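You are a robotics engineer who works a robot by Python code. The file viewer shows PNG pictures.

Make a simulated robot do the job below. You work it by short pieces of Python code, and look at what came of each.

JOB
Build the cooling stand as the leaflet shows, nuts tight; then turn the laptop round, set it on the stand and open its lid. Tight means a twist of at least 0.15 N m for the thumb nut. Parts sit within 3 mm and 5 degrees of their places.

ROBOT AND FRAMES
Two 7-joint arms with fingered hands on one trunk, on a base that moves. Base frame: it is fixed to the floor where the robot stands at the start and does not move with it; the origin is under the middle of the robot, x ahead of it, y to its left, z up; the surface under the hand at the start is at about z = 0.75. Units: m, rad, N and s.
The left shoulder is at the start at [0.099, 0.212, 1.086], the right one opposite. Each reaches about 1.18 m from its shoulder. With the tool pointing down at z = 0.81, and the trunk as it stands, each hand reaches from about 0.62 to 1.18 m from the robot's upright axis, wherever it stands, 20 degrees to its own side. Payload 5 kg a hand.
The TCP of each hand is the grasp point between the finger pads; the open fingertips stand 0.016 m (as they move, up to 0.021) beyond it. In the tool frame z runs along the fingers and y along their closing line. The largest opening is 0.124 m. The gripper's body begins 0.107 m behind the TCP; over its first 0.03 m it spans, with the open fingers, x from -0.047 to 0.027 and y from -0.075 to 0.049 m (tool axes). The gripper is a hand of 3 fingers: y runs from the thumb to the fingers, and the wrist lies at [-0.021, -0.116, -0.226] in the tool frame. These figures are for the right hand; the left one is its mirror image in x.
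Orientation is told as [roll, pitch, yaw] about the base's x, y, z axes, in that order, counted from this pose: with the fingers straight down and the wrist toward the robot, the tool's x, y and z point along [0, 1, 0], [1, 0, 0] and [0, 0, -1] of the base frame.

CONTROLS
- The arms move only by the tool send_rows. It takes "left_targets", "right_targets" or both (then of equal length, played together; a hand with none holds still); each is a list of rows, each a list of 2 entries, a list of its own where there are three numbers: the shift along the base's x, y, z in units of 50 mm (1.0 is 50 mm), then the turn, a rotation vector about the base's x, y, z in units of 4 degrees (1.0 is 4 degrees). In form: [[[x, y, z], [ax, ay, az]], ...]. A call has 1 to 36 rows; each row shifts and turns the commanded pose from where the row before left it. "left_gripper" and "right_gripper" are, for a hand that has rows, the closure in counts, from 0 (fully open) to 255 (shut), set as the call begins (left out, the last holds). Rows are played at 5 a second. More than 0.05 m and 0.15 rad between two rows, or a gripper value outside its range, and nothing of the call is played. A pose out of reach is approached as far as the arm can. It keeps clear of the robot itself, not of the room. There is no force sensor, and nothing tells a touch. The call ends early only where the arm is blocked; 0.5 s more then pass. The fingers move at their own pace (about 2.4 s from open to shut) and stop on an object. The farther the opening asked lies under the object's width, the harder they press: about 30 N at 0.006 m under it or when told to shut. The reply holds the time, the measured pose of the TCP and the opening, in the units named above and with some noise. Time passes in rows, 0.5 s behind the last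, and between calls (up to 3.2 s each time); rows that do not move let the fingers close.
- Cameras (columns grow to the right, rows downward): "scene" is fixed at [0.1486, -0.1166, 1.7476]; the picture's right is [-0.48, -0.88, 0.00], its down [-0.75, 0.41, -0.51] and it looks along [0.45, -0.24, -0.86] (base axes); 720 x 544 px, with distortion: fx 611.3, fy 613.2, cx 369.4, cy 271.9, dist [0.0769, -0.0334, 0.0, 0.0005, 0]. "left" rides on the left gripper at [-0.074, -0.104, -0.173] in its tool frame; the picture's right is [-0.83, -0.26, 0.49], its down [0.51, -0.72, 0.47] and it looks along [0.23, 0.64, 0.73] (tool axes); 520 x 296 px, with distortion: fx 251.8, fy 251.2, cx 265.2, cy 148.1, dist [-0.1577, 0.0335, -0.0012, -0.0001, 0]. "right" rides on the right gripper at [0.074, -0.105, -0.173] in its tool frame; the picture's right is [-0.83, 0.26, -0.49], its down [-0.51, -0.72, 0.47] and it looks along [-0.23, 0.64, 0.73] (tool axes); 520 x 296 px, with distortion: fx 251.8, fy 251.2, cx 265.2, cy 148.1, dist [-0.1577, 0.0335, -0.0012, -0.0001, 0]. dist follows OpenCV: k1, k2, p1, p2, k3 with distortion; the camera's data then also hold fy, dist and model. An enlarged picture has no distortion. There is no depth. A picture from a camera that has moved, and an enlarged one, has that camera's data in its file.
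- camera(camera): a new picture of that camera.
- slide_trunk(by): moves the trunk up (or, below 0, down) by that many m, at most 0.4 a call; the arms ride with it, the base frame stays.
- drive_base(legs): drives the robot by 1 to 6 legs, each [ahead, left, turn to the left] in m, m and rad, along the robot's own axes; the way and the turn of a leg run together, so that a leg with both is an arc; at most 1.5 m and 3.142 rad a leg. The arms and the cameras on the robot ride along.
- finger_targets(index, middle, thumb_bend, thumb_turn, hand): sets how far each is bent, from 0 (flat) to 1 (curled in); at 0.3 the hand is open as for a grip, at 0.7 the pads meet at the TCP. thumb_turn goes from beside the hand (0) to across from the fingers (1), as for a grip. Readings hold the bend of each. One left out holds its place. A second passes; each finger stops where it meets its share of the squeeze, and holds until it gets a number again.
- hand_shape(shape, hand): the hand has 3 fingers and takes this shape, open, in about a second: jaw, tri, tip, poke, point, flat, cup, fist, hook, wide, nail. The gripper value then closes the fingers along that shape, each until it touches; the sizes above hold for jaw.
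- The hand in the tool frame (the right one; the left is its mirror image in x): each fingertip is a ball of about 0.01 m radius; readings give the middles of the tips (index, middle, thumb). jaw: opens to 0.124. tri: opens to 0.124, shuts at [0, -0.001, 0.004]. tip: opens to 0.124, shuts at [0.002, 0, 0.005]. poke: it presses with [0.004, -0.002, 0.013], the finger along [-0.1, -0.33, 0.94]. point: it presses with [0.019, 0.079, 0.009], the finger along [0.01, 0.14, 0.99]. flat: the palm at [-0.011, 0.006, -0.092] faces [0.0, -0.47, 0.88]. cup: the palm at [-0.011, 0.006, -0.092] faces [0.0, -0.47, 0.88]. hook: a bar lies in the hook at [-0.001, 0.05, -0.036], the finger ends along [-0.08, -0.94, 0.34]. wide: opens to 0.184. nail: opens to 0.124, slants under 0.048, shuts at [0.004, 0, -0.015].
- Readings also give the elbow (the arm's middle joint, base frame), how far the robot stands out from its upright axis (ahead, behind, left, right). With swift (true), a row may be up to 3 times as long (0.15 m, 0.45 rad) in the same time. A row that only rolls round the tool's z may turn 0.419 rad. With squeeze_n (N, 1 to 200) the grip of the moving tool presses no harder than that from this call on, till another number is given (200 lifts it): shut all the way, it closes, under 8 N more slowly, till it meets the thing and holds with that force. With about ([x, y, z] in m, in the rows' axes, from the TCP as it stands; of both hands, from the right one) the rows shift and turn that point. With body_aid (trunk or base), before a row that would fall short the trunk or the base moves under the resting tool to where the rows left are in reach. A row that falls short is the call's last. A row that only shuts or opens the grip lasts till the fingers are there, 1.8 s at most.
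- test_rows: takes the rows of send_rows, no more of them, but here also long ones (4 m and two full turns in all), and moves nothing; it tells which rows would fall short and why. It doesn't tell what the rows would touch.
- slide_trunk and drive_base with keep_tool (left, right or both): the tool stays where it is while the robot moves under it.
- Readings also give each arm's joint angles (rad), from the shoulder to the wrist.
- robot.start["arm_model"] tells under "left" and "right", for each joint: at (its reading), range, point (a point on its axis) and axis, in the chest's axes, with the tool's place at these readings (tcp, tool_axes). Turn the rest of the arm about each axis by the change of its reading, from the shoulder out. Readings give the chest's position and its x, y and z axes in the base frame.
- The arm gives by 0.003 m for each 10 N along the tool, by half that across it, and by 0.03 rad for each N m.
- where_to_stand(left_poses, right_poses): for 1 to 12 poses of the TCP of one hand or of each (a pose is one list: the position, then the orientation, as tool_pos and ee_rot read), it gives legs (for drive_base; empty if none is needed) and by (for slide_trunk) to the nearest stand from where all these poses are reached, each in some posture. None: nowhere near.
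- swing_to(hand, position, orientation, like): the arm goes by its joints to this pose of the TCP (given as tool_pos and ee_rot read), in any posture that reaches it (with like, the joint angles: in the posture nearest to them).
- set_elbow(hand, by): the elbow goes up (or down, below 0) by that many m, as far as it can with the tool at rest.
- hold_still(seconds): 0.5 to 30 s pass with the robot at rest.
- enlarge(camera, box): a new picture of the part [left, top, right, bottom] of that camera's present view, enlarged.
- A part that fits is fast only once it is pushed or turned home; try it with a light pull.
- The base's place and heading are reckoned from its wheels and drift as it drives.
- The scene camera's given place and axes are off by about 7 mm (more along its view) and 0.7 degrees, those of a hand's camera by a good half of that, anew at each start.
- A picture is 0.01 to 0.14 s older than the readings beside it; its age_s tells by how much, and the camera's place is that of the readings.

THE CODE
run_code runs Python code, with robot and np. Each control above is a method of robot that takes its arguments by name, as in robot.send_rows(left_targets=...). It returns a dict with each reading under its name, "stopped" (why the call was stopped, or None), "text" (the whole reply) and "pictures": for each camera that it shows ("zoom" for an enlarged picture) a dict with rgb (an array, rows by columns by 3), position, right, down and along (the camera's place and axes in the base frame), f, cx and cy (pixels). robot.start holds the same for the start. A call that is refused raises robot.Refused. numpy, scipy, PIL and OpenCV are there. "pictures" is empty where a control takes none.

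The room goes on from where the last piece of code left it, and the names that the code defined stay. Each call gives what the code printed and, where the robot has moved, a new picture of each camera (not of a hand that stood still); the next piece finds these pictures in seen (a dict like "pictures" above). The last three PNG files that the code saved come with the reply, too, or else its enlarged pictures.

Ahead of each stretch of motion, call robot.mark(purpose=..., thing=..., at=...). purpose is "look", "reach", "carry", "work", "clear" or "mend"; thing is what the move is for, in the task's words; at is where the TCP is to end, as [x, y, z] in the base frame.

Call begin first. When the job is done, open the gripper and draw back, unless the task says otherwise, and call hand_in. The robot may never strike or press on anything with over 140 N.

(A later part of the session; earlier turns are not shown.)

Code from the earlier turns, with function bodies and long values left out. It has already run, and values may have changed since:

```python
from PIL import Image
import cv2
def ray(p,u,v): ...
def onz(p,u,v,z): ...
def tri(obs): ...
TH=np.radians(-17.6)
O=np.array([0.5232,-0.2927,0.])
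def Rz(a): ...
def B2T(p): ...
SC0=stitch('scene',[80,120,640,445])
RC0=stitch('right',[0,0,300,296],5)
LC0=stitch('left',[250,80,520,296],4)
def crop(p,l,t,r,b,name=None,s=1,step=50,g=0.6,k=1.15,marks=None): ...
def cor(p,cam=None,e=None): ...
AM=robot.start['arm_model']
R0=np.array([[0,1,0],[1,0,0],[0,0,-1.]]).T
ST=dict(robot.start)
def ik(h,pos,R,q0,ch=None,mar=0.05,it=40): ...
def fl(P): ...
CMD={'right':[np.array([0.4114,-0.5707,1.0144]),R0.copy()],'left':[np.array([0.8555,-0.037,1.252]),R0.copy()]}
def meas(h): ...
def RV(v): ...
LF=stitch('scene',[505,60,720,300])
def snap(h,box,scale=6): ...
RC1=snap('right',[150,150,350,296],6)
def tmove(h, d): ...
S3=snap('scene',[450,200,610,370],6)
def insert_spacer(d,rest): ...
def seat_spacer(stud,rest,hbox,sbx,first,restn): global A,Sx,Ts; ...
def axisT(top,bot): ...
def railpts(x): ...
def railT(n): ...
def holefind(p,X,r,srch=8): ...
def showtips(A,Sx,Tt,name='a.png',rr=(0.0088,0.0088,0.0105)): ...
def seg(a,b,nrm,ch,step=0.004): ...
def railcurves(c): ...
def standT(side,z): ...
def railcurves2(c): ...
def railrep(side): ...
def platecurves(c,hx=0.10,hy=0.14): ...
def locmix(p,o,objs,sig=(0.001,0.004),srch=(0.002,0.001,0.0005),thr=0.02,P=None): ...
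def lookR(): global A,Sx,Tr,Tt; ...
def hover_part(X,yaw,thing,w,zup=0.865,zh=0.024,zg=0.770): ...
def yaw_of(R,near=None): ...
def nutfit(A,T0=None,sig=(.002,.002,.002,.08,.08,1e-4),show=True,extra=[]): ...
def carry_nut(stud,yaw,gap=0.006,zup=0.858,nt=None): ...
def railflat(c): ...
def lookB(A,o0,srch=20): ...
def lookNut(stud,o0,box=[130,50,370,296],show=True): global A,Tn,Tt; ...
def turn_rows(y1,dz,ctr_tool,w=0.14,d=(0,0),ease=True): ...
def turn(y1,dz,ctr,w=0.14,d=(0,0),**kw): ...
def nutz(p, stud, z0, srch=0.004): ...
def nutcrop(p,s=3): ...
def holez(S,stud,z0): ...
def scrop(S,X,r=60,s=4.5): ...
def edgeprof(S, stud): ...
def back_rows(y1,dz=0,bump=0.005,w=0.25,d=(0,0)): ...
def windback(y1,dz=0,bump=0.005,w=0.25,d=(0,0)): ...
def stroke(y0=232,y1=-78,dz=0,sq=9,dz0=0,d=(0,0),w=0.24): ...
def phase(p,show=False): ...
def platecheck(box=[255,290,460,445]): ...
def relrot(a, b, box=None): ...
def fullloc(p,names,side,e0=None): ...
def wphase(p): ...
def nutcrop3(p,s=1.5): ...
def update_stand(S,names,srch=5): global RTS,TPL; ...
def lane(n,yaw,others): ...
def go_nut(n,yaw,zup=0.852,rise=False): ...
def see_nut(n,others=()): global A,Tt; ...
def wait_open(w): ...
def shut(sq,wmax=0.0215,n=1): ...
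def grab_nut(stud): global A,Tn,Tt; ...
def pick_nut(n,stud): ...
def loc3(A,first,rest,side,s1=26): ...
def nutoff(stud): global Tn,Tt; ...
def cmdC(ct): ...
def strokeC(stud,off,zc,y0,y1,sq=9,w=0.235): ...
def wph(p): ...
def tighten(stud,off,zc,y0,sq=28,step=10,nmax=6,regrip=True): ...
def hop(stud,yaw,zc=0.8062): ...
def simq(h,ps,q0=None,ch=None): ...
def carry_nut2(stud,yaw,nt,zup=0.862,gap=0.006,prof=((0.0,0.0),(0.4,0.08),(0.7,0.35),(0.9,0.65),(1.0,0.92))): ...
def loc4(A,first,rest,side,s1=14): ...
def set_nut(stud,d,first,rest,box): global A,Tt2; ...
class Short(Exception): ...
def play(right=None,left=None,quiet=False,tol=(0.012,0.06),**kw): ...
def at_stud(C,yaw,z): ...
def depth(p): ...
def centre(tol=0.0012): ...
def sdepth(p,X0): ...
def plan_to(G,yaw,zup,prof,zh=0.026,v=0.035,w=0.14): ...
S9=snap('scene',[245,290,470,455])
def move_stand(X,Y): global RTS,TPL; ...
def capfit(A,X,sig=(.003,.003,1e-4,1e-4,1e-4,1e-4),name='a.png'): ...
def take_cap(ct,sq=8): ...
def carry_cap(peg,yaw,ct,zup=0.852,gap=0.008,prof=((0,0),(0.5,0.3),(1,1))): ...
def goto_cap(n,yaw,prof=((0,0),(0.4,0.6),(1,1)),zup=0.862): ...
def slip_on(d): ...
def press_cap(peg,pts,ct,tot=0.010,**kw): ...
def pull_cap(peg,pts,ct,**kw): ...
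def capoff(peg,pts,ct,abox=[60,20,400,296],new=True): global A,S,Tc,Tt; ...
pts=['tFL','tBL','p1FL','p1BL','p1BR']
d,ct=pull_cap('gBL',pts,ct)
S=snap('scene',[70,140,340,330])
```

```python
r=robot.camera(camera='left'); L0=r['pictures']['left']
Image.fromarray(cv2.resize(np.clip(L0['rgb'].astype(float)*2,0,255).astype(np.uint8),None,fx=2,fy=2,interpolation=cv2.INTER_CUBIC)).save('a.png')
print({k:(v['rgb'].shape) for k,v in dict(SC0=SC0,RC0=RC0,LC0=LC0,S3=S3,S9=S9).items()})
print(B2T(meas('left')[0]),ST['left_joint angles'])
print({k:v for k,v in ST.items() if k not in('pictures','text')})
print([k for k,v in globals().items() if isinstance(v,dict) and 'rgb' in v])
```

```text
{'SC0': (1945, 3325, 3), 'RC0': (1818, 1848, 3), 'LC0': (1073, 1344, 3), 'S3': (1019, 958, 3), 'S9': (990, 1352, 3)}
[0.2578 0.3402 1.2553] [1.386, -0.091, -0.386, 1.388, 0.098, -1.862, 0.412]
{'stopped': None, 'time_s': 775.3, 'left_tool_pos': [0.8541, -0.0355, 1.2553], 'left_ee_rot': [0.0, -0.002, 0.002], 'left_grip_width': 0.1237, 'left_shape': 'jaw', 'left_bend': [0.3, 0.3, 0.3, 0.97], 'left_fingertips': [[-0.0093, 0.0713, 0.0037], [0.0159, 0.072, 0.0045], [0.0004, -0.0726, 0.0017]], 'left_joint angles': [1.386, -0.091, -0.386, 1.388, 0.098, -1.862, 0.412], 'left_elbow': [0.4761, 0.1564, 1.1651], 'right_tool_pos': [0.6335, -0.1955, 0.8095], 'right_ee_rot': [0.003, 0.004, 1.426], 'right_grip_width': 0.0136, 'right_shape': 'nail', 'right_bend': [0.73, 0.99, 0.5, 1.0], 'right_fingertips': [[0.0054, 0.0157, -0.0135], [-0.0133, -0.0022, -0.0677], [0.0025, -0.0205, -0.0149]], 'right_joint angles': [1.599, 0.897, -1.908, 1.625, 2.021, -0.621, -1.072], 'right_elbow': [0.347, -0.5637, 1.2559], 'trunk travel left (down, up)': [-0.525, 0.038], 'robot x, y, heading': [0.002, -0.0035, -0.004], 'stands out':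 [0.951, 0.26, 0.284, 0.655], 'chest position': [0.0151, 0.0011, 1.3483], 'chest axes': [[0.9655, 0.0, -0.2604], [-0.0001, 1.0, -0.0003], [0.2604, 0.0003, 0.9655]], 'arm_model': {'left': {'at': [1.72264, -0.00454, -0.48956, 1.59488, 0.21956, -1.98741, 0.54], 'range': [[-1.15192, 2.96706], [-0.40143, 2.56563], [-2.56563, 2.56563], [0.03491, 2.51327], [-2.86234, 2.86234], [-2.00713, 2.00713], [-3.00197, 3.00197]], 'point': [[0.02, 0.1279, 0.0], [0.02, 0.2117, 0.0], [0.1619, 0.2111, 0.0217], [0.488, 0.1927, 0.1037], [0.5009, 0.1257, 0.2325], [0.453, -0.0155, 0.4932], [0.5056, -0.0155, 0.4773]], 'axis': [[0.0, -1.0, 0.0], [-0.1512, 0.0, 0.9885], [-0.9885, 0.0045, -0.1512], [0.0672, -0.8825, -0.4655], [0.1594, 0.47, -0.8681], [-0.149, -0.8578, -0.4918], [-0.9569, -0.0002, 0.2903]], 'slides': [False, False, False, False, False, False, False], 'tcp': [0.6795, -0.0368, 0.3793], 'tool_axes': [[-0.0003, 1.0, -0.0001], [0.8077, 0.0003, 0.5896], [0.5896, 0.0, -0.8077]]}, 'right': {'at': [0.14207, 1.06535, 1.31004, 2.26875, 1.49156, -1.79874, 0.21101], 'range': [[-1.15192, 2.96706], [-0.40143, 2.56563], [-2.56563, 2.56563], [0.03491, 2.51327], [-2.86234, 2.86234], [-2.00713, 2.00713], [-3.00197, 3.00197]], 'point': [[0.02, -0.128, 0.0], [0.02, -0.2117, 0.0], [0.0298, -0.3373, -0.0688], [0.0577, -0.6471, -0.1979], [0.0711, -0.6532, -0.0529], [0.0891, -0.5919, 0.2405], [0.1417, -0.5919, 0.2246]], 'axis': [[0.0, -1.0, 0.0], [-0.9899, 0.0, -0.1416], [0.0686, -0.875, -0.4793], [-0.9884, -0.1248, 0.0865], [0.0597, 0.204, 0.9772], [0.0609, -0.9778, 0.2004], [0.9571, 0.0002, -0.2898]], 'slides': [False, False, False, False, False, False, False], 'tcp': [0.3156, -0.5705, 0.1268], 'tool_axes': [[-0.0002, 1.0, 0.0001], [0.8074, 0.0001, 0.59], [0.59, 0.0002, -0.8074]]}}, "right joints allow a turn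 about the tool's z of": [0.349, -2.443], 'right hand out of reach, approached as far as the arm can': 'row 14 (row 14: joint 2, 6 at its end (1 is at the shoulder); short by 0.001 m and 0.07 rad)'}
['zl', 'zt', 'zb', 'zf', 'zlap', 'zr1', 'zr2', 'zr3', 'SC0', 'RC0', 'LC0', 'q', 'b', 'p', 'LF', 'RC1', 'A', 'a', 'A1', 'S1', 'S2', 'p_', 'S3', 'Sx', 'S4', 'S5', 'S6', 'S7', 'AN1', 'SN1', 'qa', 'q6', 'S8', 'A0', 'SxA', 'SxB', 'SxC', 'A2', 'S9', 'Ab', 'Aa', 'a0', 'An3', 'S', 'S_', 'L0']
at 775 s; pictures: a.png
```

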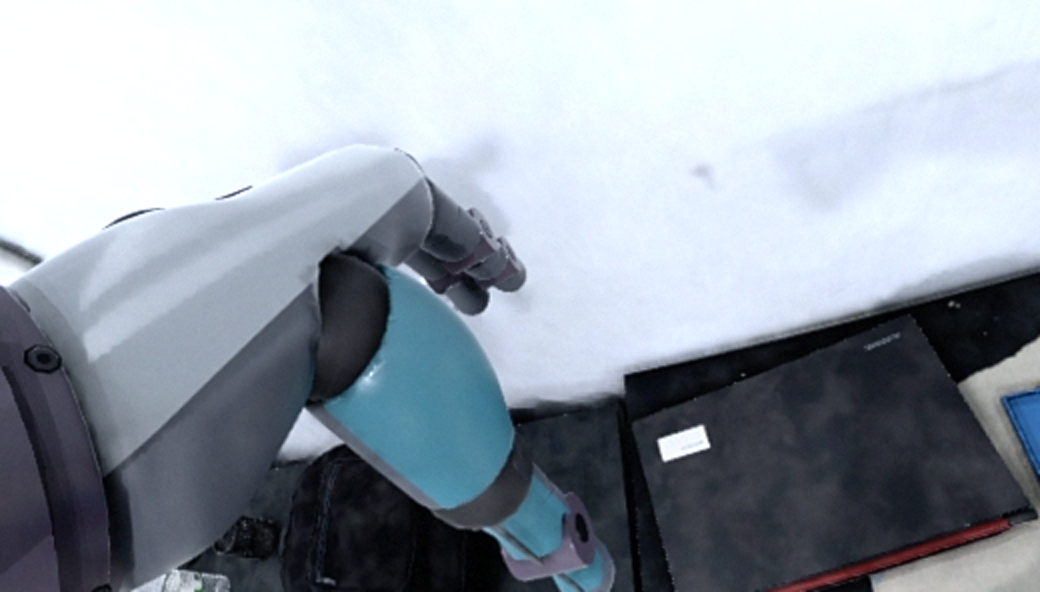

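```python
def br(im,g=2.0,gam=0.75): return np.clip(255*(im.astype(float)*g/255)**gam,0,255).astype(np.uint8)
for k in ['zl','zt','zb','zf','zlap','LF','RC1','RC0','A1','AN1','A0','A2','Ab','Aa','An3']:
    p=globals()[k]; print(k,p['rgb'].shape,B2T(p['position']).round(3),(Rz(TH).T@p['along']).round(2))
Image.fromarray(LF['rgb']).save('a.png')
Image.fromarray(br(RC0['rgb'],1.5)).save('b.png')
Image.fromarray(br(SC0['rgb'][100:1900,0:1800],1.6)).save('c.png')
```

```text
zl (546, 720, 3) [-0.39   0.05   1.748] [ 0.5  -0.1  -0.86]
zt (546, 720, 3) [-0.39   0.05   1.748] [ 0.5  -0.1  -0.86]
zb (546, 720, 3) [-0.39   0.05   1.748] [ 0.5  -0.1  -0.86]
zf (546, 720, 3) [-0.39   0.05   1.748] [ 0.5  -0.1  -0.86]
zlap (546, 720, 3) [-0.39   0.05   1.748] [ 0.5  -0.1  -0.86]
LF (1425, 1269, 3) [-0.39   0.05   1.748] [ 0.5  -0.1  -0.86]
RC1 (969, 1388, 3) [0.189 0.025 1.01 ] [ 0.65 -0.21 -0.73]
RC0 (1818, 1848, 3) [-0.122 -0.265  1.187] [ 0.68 -0.03 -0.73]
A1 (407, 558, 3) [ 0.044 -0.245  0.98 ] [-0.12  0.67 -0.73]
AN1 (1208, 1622, 3) [ 0.039 -0.456  0.967] [-0.01  0.69 -0.73]
A0 (407, 558, 3) [ 0.169 -0.083  0.979] [-0.58 -0.37 -0.73]
A2 (407, 558, 3) [ 0.09  -0.002  0.98 ] [-0.05 -0.68 -0.73]
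Ab (1670, 1743, 3) [-0.05  -0.051  0.981] [ 0.64 -0.25 -0.73]
Aa (1670, 1743, 3) [-0.05  -0.047  0.979] [ 0.64 -0.25 -0.73]
An3 (407, 558, 3) [0.017 0.24  0.979] [ 0.34 -0.59 -0.73]
at 775 s; pictures: a.png, b.png, c.png
```

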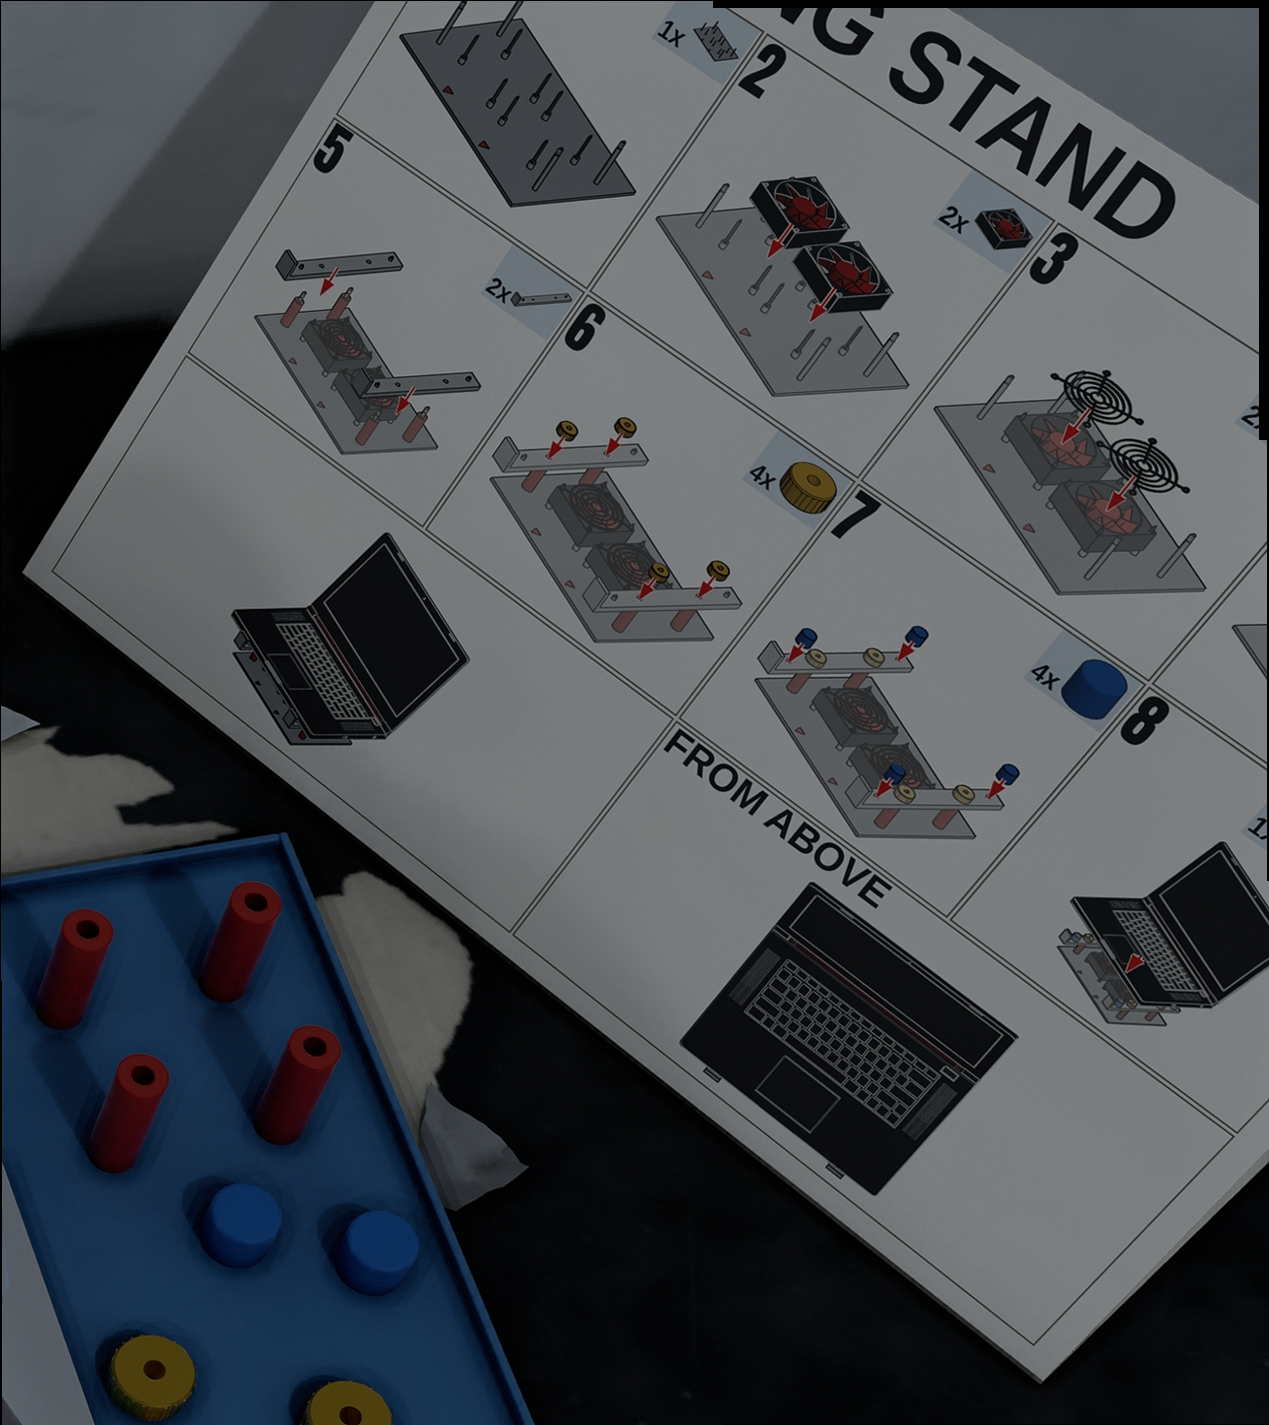

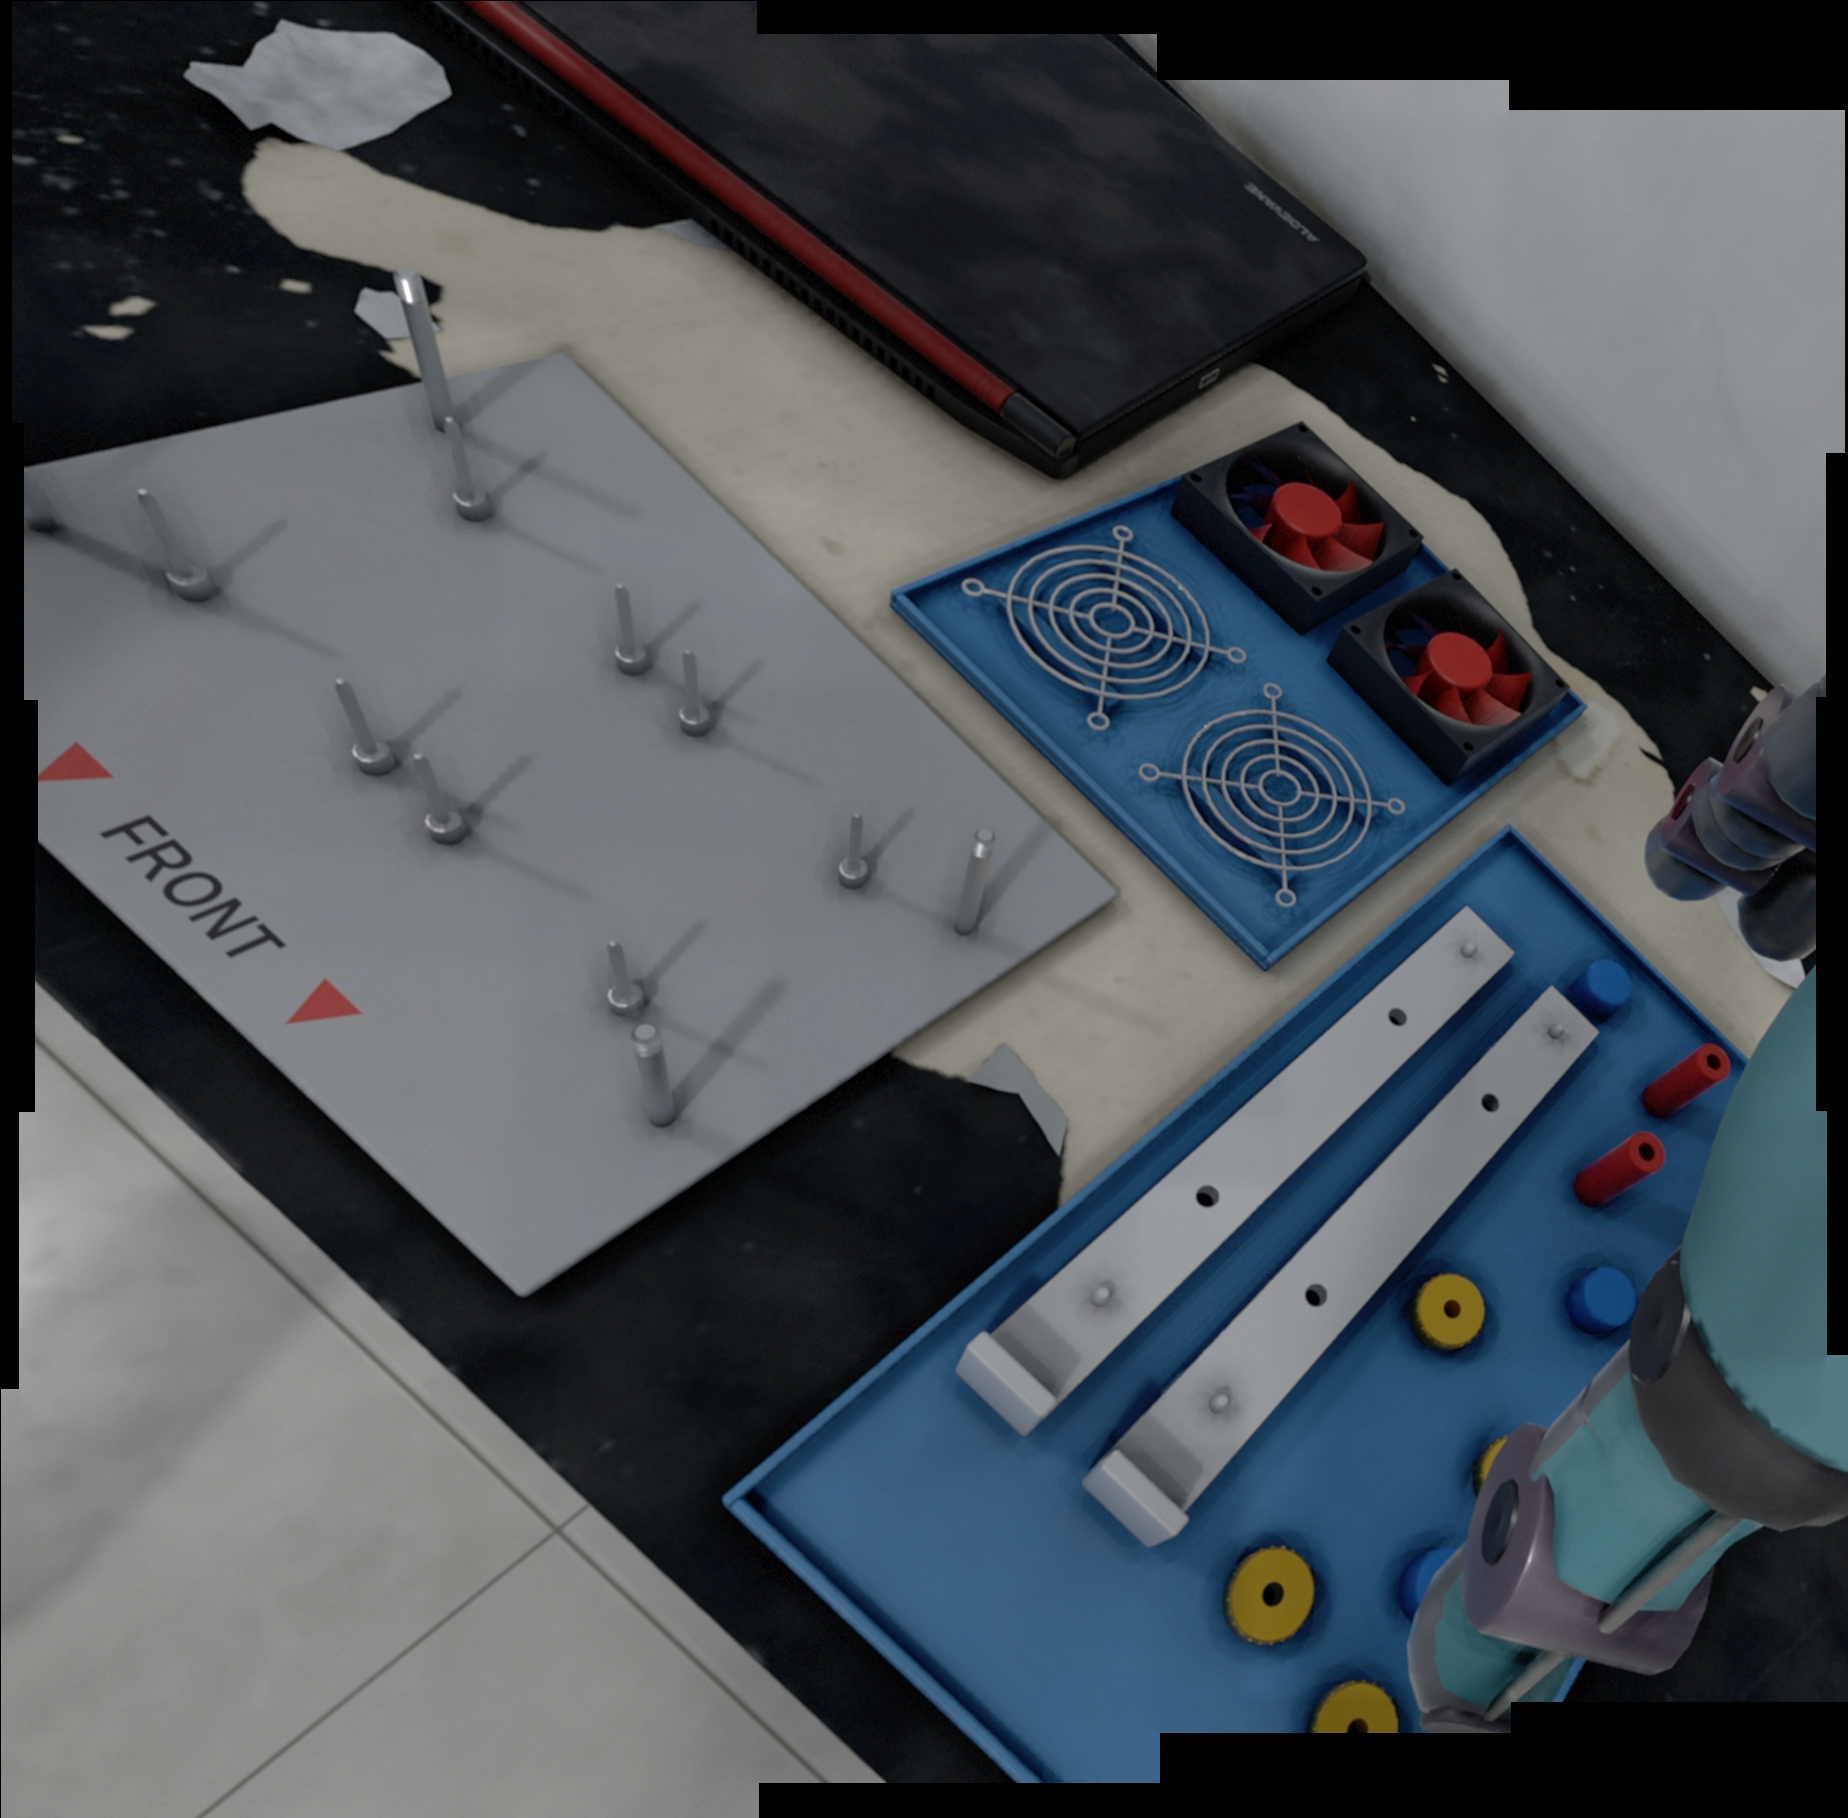

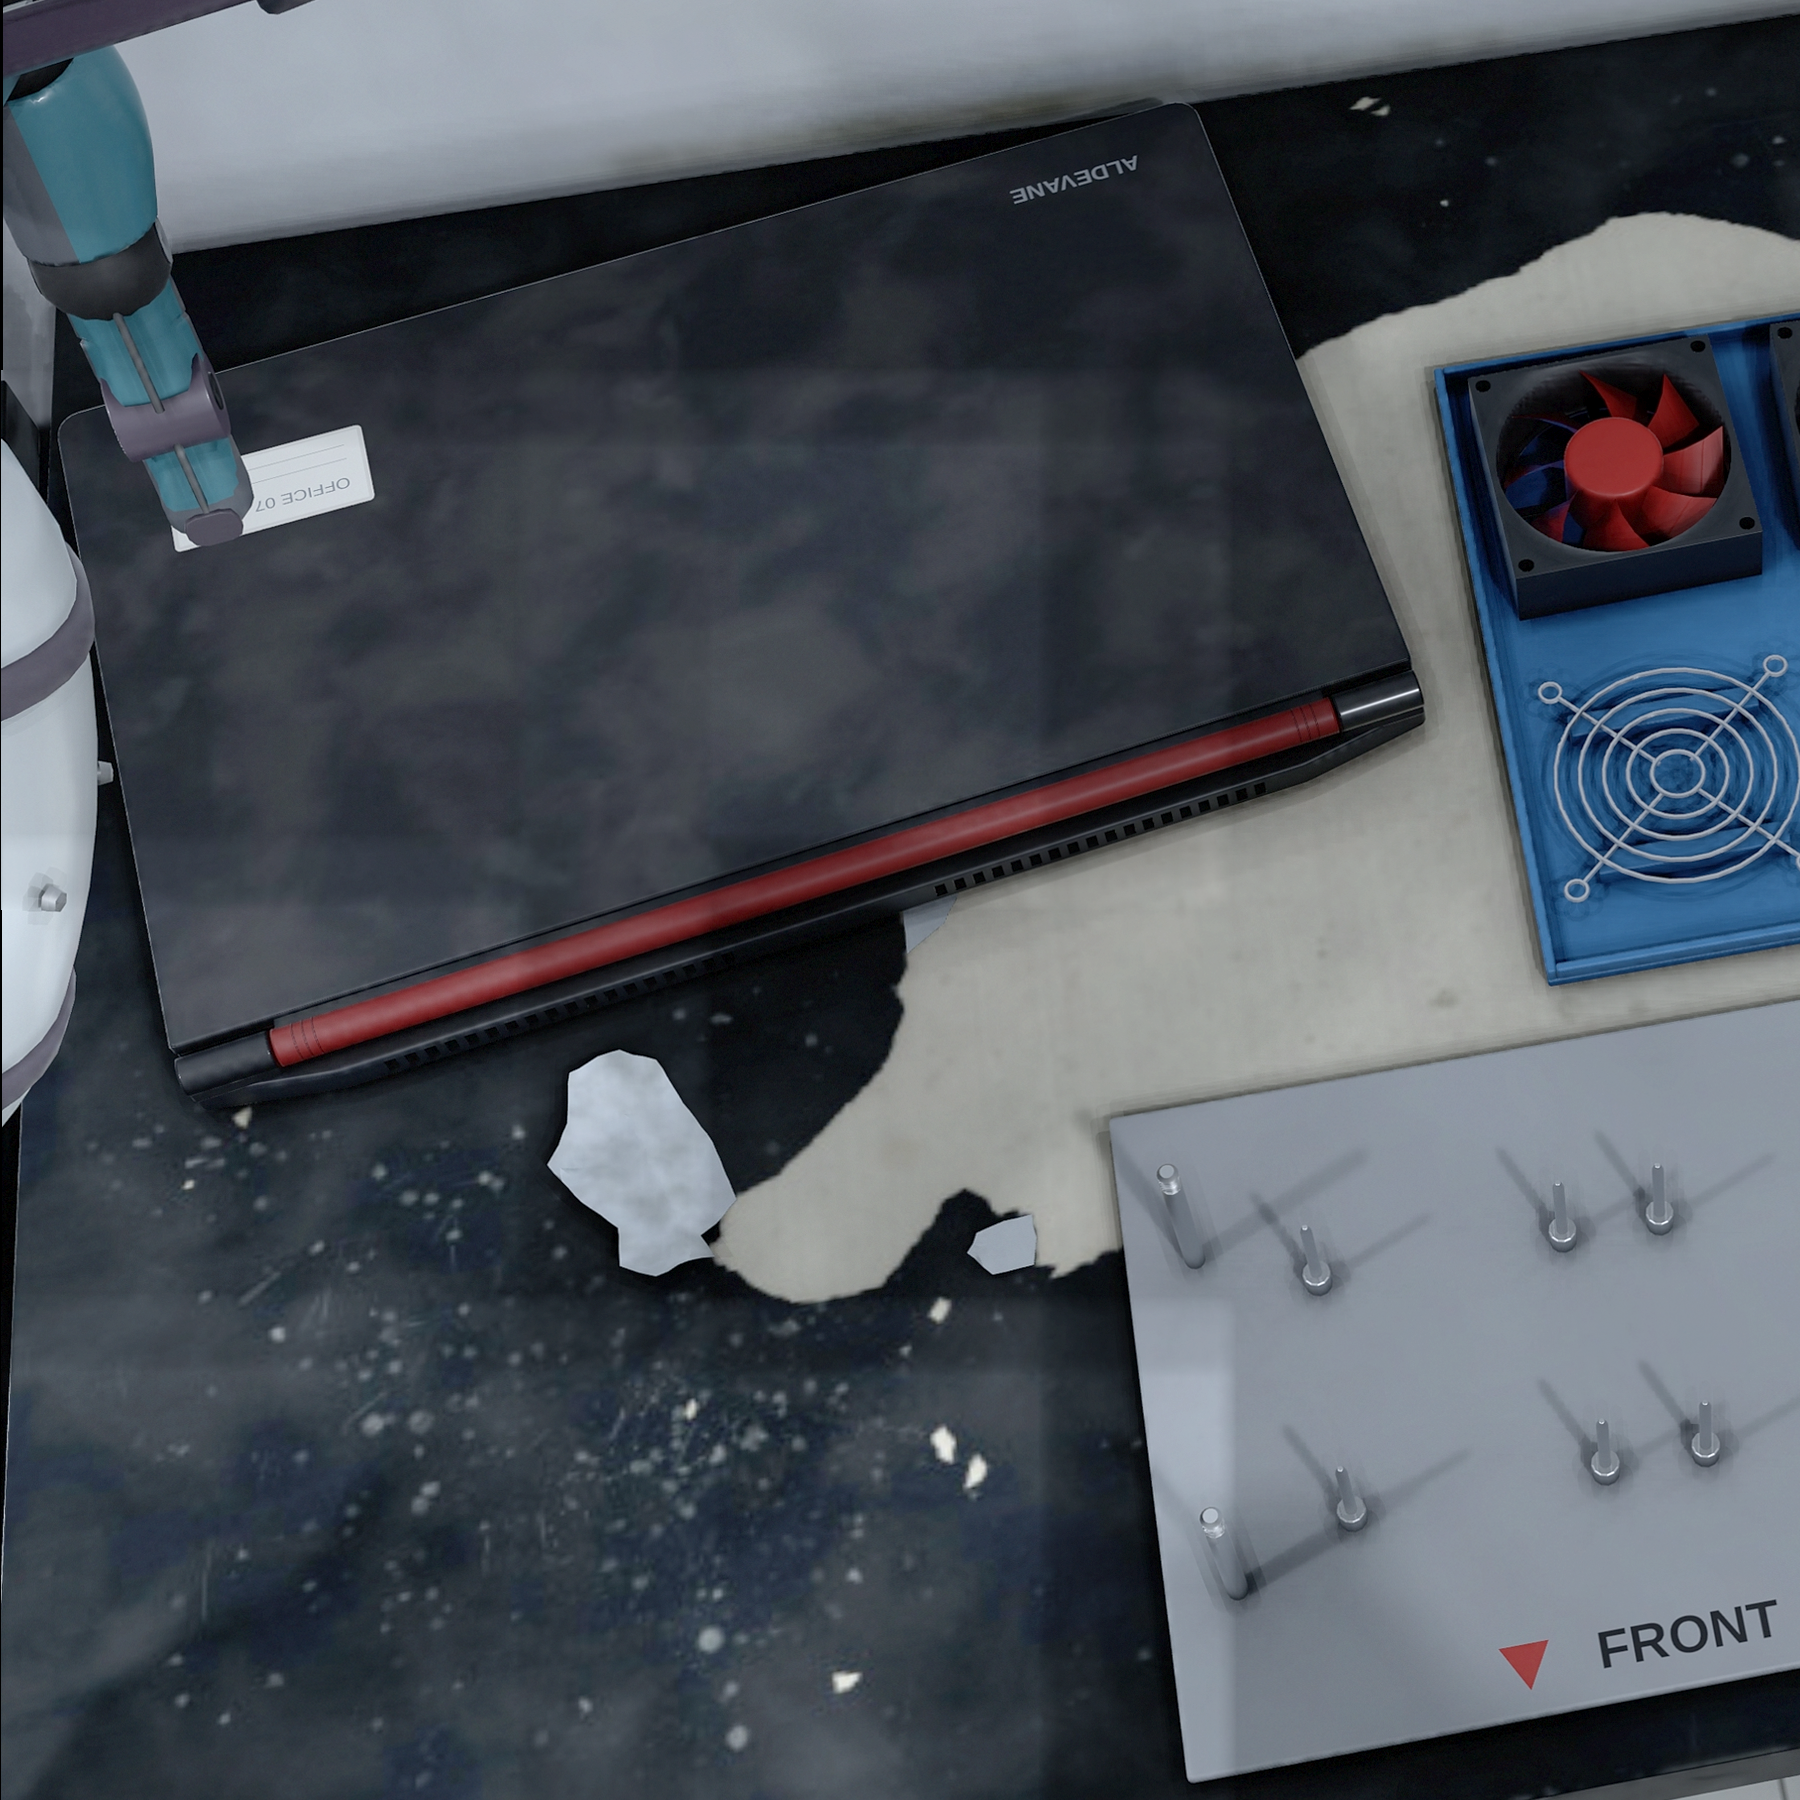

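```python
print('e' in RC0,'e' in SC0,'e' in RC1)
im=br(RC0['rgb'][220:500,940:1400],3.0); Image.fromarray(cv2.resize(im,None,fx=3.5,fy=3.5,interpolation=cv2.INTER_CUBIC)).save('a.png')
Image.fromarray(br(RC1['rgb'],2.0)).save('b.png')
```

```text
True True True
at 775 s; pictures: a.png, b.png
```

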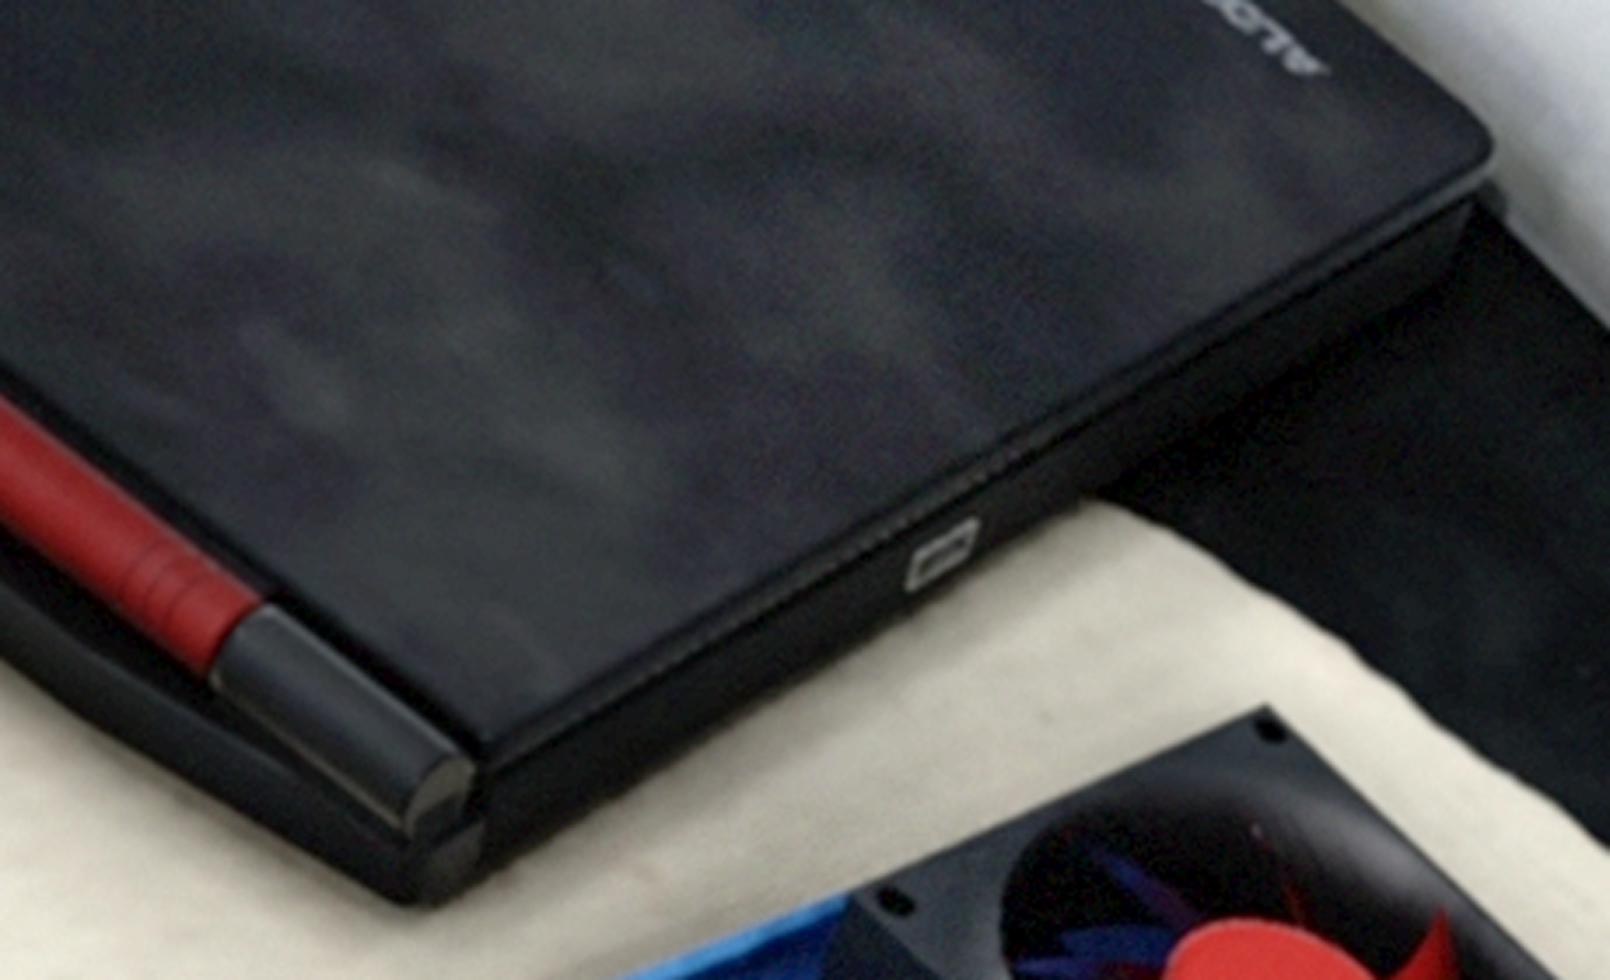

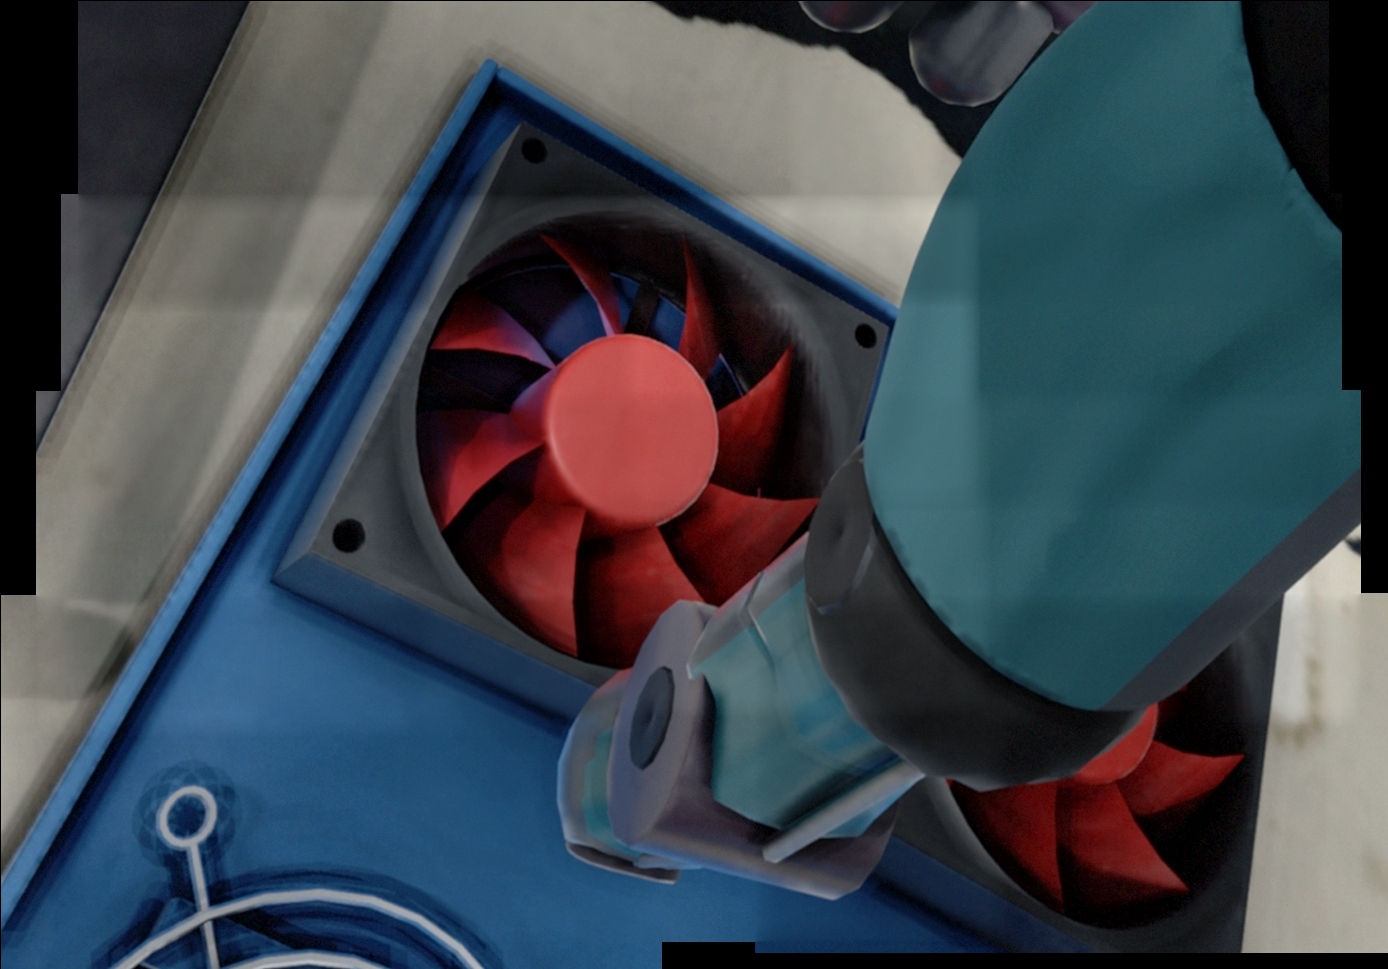

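```python
qs,qr=cor(SC0),cor(RC0); c=lambda x,y:(940+(x+0.5)/3.5-0.5,220+(y+0.5)/3.5-0.5)
X,e=tri([(qs,1409,760),(qr,*c(485,745))]); print('near right lid corner',B2T(X),e)
X2,e=tri([(qs,1197,197),(qr,*c(1508,148))]); print('far right',B2T(X2),e)
zt_=X[2]
P4=np.array([onz(qs,*uv,zt_) for uv in [(1409,760),(168,1148),(55,516),(1197,197)]]); print(np.array([B2T(p) for p in P4])); print([np.linalg.norm(P4[i]-P4[(i+1)%4]).round(4) for i in range(4)])
ax=P4[3]-P4[0]; ax/=np.linalg.norm(ax); nrm=np.array([ax[1],-ax[0],0]); print('angle',np.degrees(np.arctan2(ax[1],ax[0])-TH))
def onplane(q,uv,X0,n):
    o,d=ray(q,*uv); return o+d*((X0-o)@n)/(d@n)
for nm,xy in dict(lidtop=(800,560),lidlow=(800,582),basetop=(800,592),baselow=(800,668),usbTL=(912,555),usbBL=(908,590),usbTR=(977,517),front_base_top=(1470,205),front_base_low=(1450,268),lid_front_low=(1490,178),hinge_ax=(440,795),back_low=(420,905),seam_low=(480,875)).items():
    Y=onplane(qr,c(*xy),P4[0],nrm); print(nm,'along %.4f z %.4f'%((Y-P4[0])@ax,Y[2]))
crop(qs,1250,620,1500,900,'a.png',s=4,step=20,g=0.45,k=1.5); crop(qs,130,1050,420,1260,'b.png',s=4,step=20,g=0.45,k=1.5)
```

```text
near right lid corner [0.23   0.0296 0.7759] [0.0001, 0.0001]
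far right [0.4661 0.0681 0.7781] [0.0011, 0.0011]
[[0.2301 0.0295 0.7759]
 [0.1659 0.4077 0.7759]
 [0.4062 0.4483 0.7759]
 [0.4694 0.0677 0.7759]]
[np.float64(0.3836), np.float64(0.2437), np.float64(0.3858), np.float64(0.2423)]
angle 9.068563940738875
lidtop along 0.0599 z 0.7773
lidlow along 0.0614 z 0.7728
basetop along 0.0621 z 0.7708
baselow along 0.0677 z 0.7549
usbTL along 0.0884 z 0.7651
usbBL along 0.0903 z 0.7580
usbTR along 0.1031 z 0.7651
front_base_top along 0.2286 z 0.7716
front_base_low along 0.2305 z 0.7589
lid_front_low along 0.2321 z 0.7754
hinge_ax along -0.0072 z 0.7714
back_low along -0.0064 z 0.7524
seam_low along 0.0049 z 0.7513
at 775 s; pictures: a.png, b.png
```

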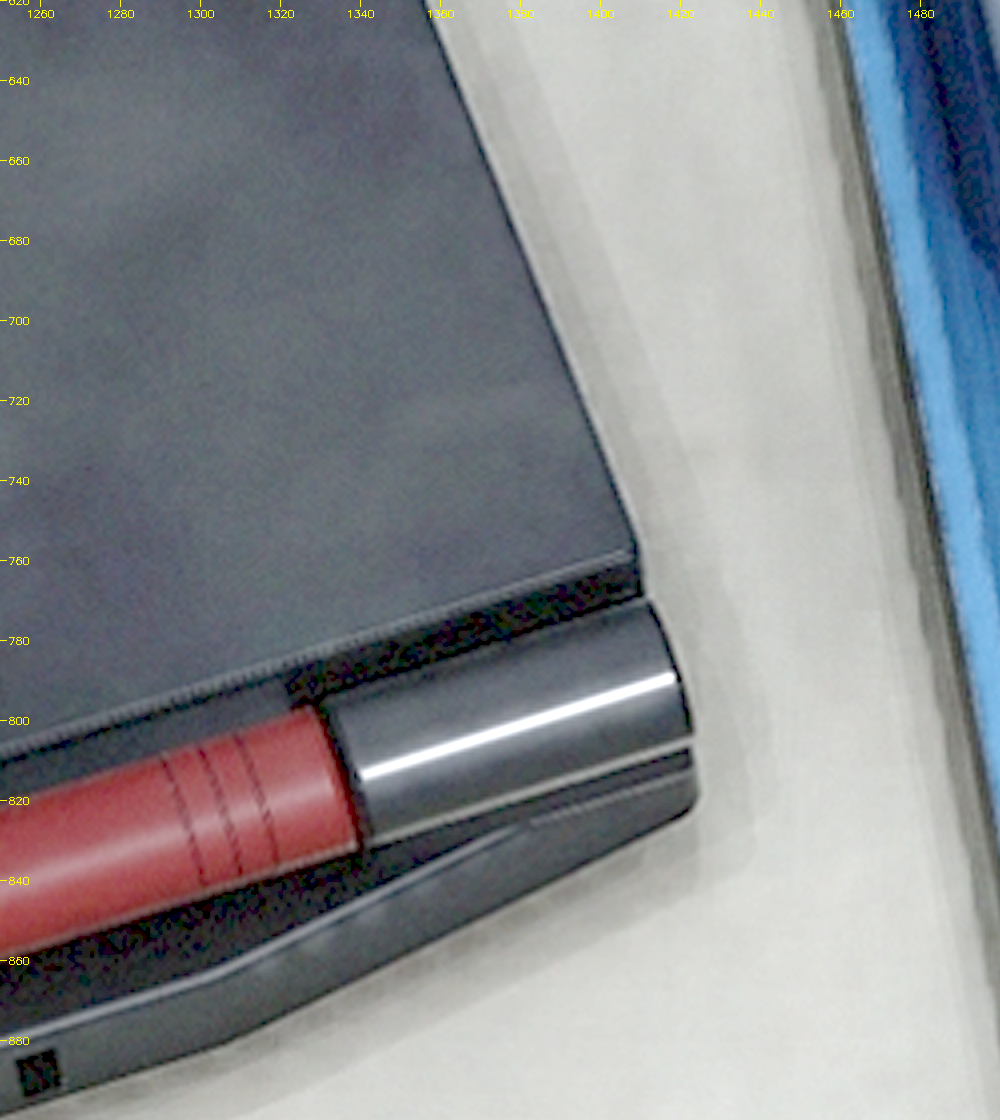

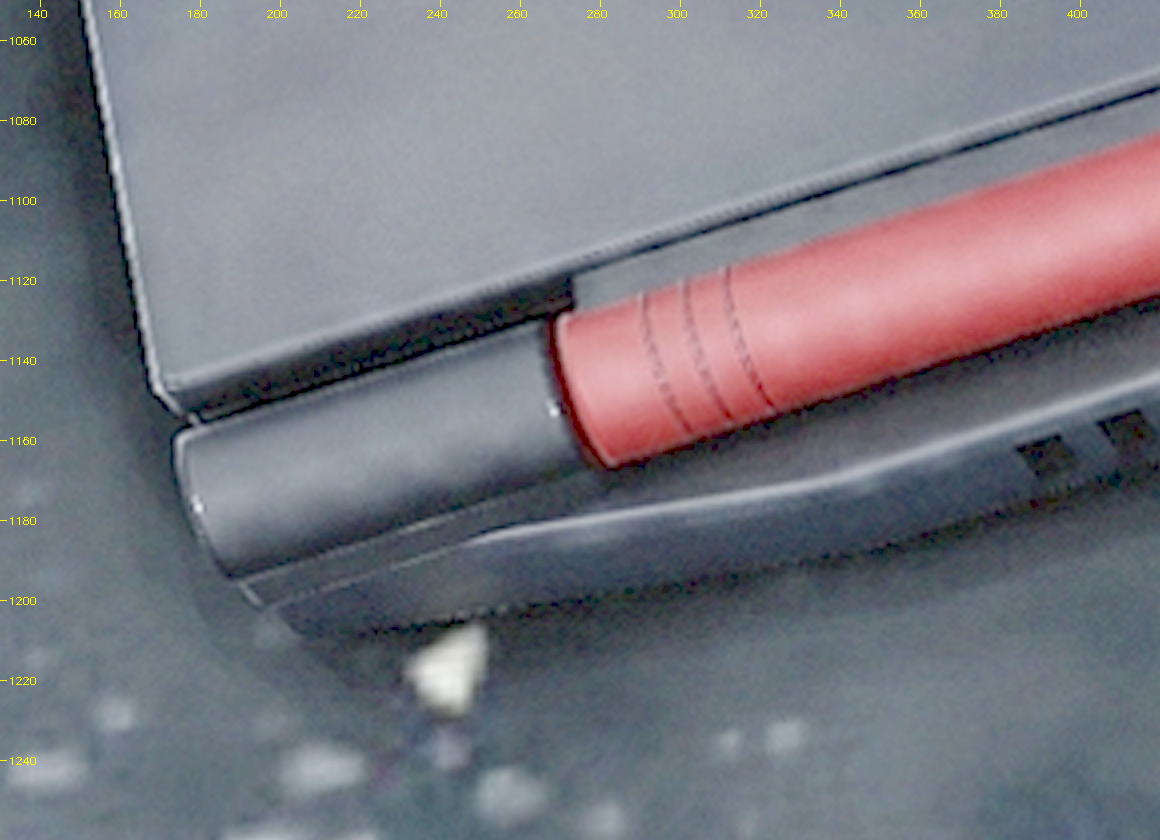

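```python
import time
Rx=lambda a:RV(np.array([a,0,0.])); Ry=lambda a:RV(np.array([0,a,0.])); rad=np.radians
def chest_at(tr,base=(0,0,0)):
    f=tr/0.25; pitch=rad(36.15+(15.1-36.15)*f); c=np.array([0.0831+(0.0153-0.0831)*f,0,1.0986+0.2495*f]); Rb=Rz(base[2])
    return Rb@c+[base[0],base[1],0],Rb@Ry(pitch)
def TB(u,v,z): return np.r_[np.array(O[:2])+Rz(TH)[:2,:2]@[u,v],z]
def gpose(h,C,rho,flip=0,tau=18,g=0.2025):
    s=1 if h=='right' else -1; G=Rz(TH+rad(rho)); R=G@Rx(s*rad(tau))@Rz(np.pi*flip)@R0
    return TB(*C)+G@[0,-s*g,0]-R@[s*0.004,0,0.003],R
RG={h:np.array(AM[h]['range']) for h in ('left','right')}
def margin(h,q): return np.minimum(q-RG[h][:,0],RG[h][:,1]-q)
def follow(h,poses,q0,ch,mar=0.02):
    q=np.array(q0,float); Q=[];E=[]
    for p,R in poses:
        q,e=ik(h,p,R,q,ch,mar=mar,it=25); Q.append(q); E.append(e)
    return np.array(Q),np.array(E)
def sols(h,p,R,ch,n=14,seed=0):
    rs=np.random.RandomState(seed); out=[]
    for k in range(n):
        q0=np.array([rs.uniform(0.3,1.9),rs.uniform(0.1,1.4),rs.uniform(-2.2,0.5),rs.uniform(0.8,2.1),rs.uniform(-1,2.5),rs.uniform(-1.8,-0.4),rs.uniform(-2.5,2.5)])
        q,e=ik(h,p,R,q0,ch,mar=0.02,it=60)
        if e<1e-3: out.append(q)
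    return out
def best(h,p,R,ch):
    s=sols(h,p,R,ch)
    if not s: return None
    q=max(s,key=lambda q:margin(h,q).min()); return q
print(B2T(TB(0.1,0.2,0.8)))
C0=(0.3067,0.2368,0.7625)
t0=time.time()
for tr in (0.25,0.12,0.0):
    ch=chest_at(tr); print('trunk',tr)
    for nm,C,rho,fr,fl_ in [('pick',C0,9.3,0,0),('mid1',(0.12,0.30,0.7625),90,0,0),('mid2',(0.12,0.30,0.7625),-90,1,0),('mid2n',(0.12,0.30,0.7625),-90,0,0),('end',(0,0,0.837),1,1,0)]:
        o=[]
        for h,f in (('right',fr),('left',fl_)):
            q=best(h,*gpose(h,C,rho,f),ch); o.append('none' if q is None else '%s m %.2f j%d'%(q.round(1),margin(h,q).min(),margin(h,q).argmin()+1))
        print('  ',nm,'| R',o[0],'| L',o[1])
print(time.time()-t0)
```

```text
[0.1 0.2 0.8]
trunk 0.25
   pick | R [ 1.2  0.8 -1.3  1.2  1.1 -0.5  0.7] m 1.16 j4 | L [ 1.2  0.4 -1.2  1.   1.  -0.6  0.5] m 0.77 j2
   mid1 | R none | L [ 0.2 -0.  -0.6  1.9 -0.8 -1.7  1.7] m 0.29 j6
   mid2 | R [ 0.5  0.4 -0.8  2.   0.5 -1.1 -0.5] m 0.51 j4 | L none
   mid2n | R [ 1.4  0.1 -2.   1.6  1.1 -1.9 -2.6] m 0.11 j6 | L none
   end | R [ 0.7  1.3 -0.8  1.7  1.8 -1.7 -2.7] m 0.32 j7 | L [ 1.   0.6 -1.3  2.   0.4 -1.1  1.2] m 0.53 j4
trunk 0.12
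   pick | R [ 1.6  1.  -1.5  1.5  1.1 -0.6  0.9] m 1.00 j4 | L [ 1.7  0.6 -1.6  1.3  1.1 -0.7  0.9] m 0.97 j3
   mid1 | R [ 1.7  0.1 -0.8  0.3  1.5 -1.4 -1.2] m 0.22 j4 | L [ 2.   0.3 -2.2  2.2  1.  -1.8 -2.8] m 0.15 j7
   mid2 | R [ 0.9  0.6 -0.9  2.3  0.5 -1.3 -0.2] m 0.24 j4 | L none
   mid2n | R [ 1.9  0.1 -2.   1.9  1.4 -1.9 -2.4] m 0.11 j6 | L none
   end | R [ 1.9  1.5 -1.8  1.9  2.1 -1.6 -2.6] m 0.36 j6 | L [ 1.6  0.7 -1.5  2.2  0.6 -1.2  1.5] m 0.30 j4
trunk 0.0
   pick | R [ 1.6  1.1 -1.   1.7  1.1 -0.9  0.9] m 0.81 j4 | L [ 1.8  0.6 -1.2  1.5  1.  -1.   0.9] m 0.97 j4
   mid1 | R [ 1.9  0.4 -1.3  0.9  1.9 -1.4 -0.8] m 0.64 j6 | L [ 2.4  0.3 -2.   2.4  1.3 -1.8 -2.8] m 0.14 j4
   mid2 | R [ 1.2  0.5 -0.9  2.4  0.7 -1.5 -0. ] m 0.06 j4 | L none
   mid2n | R [ 2.3  0.1 -1.9  2.1  1.7 -1.9 -2.4] m 0.10 j6 | L none
   end | R [ 0.7  1.7 -0.2  2.   2.2 -1.7 -2.6] m 0.27 j6 | L [ 1.9  0.6 -1.3  2.4  0.8 -1.4  1.5] m 0.16 j4
3.2014012336730957
at 775 s; pictures: none, as the robot has not moved
```

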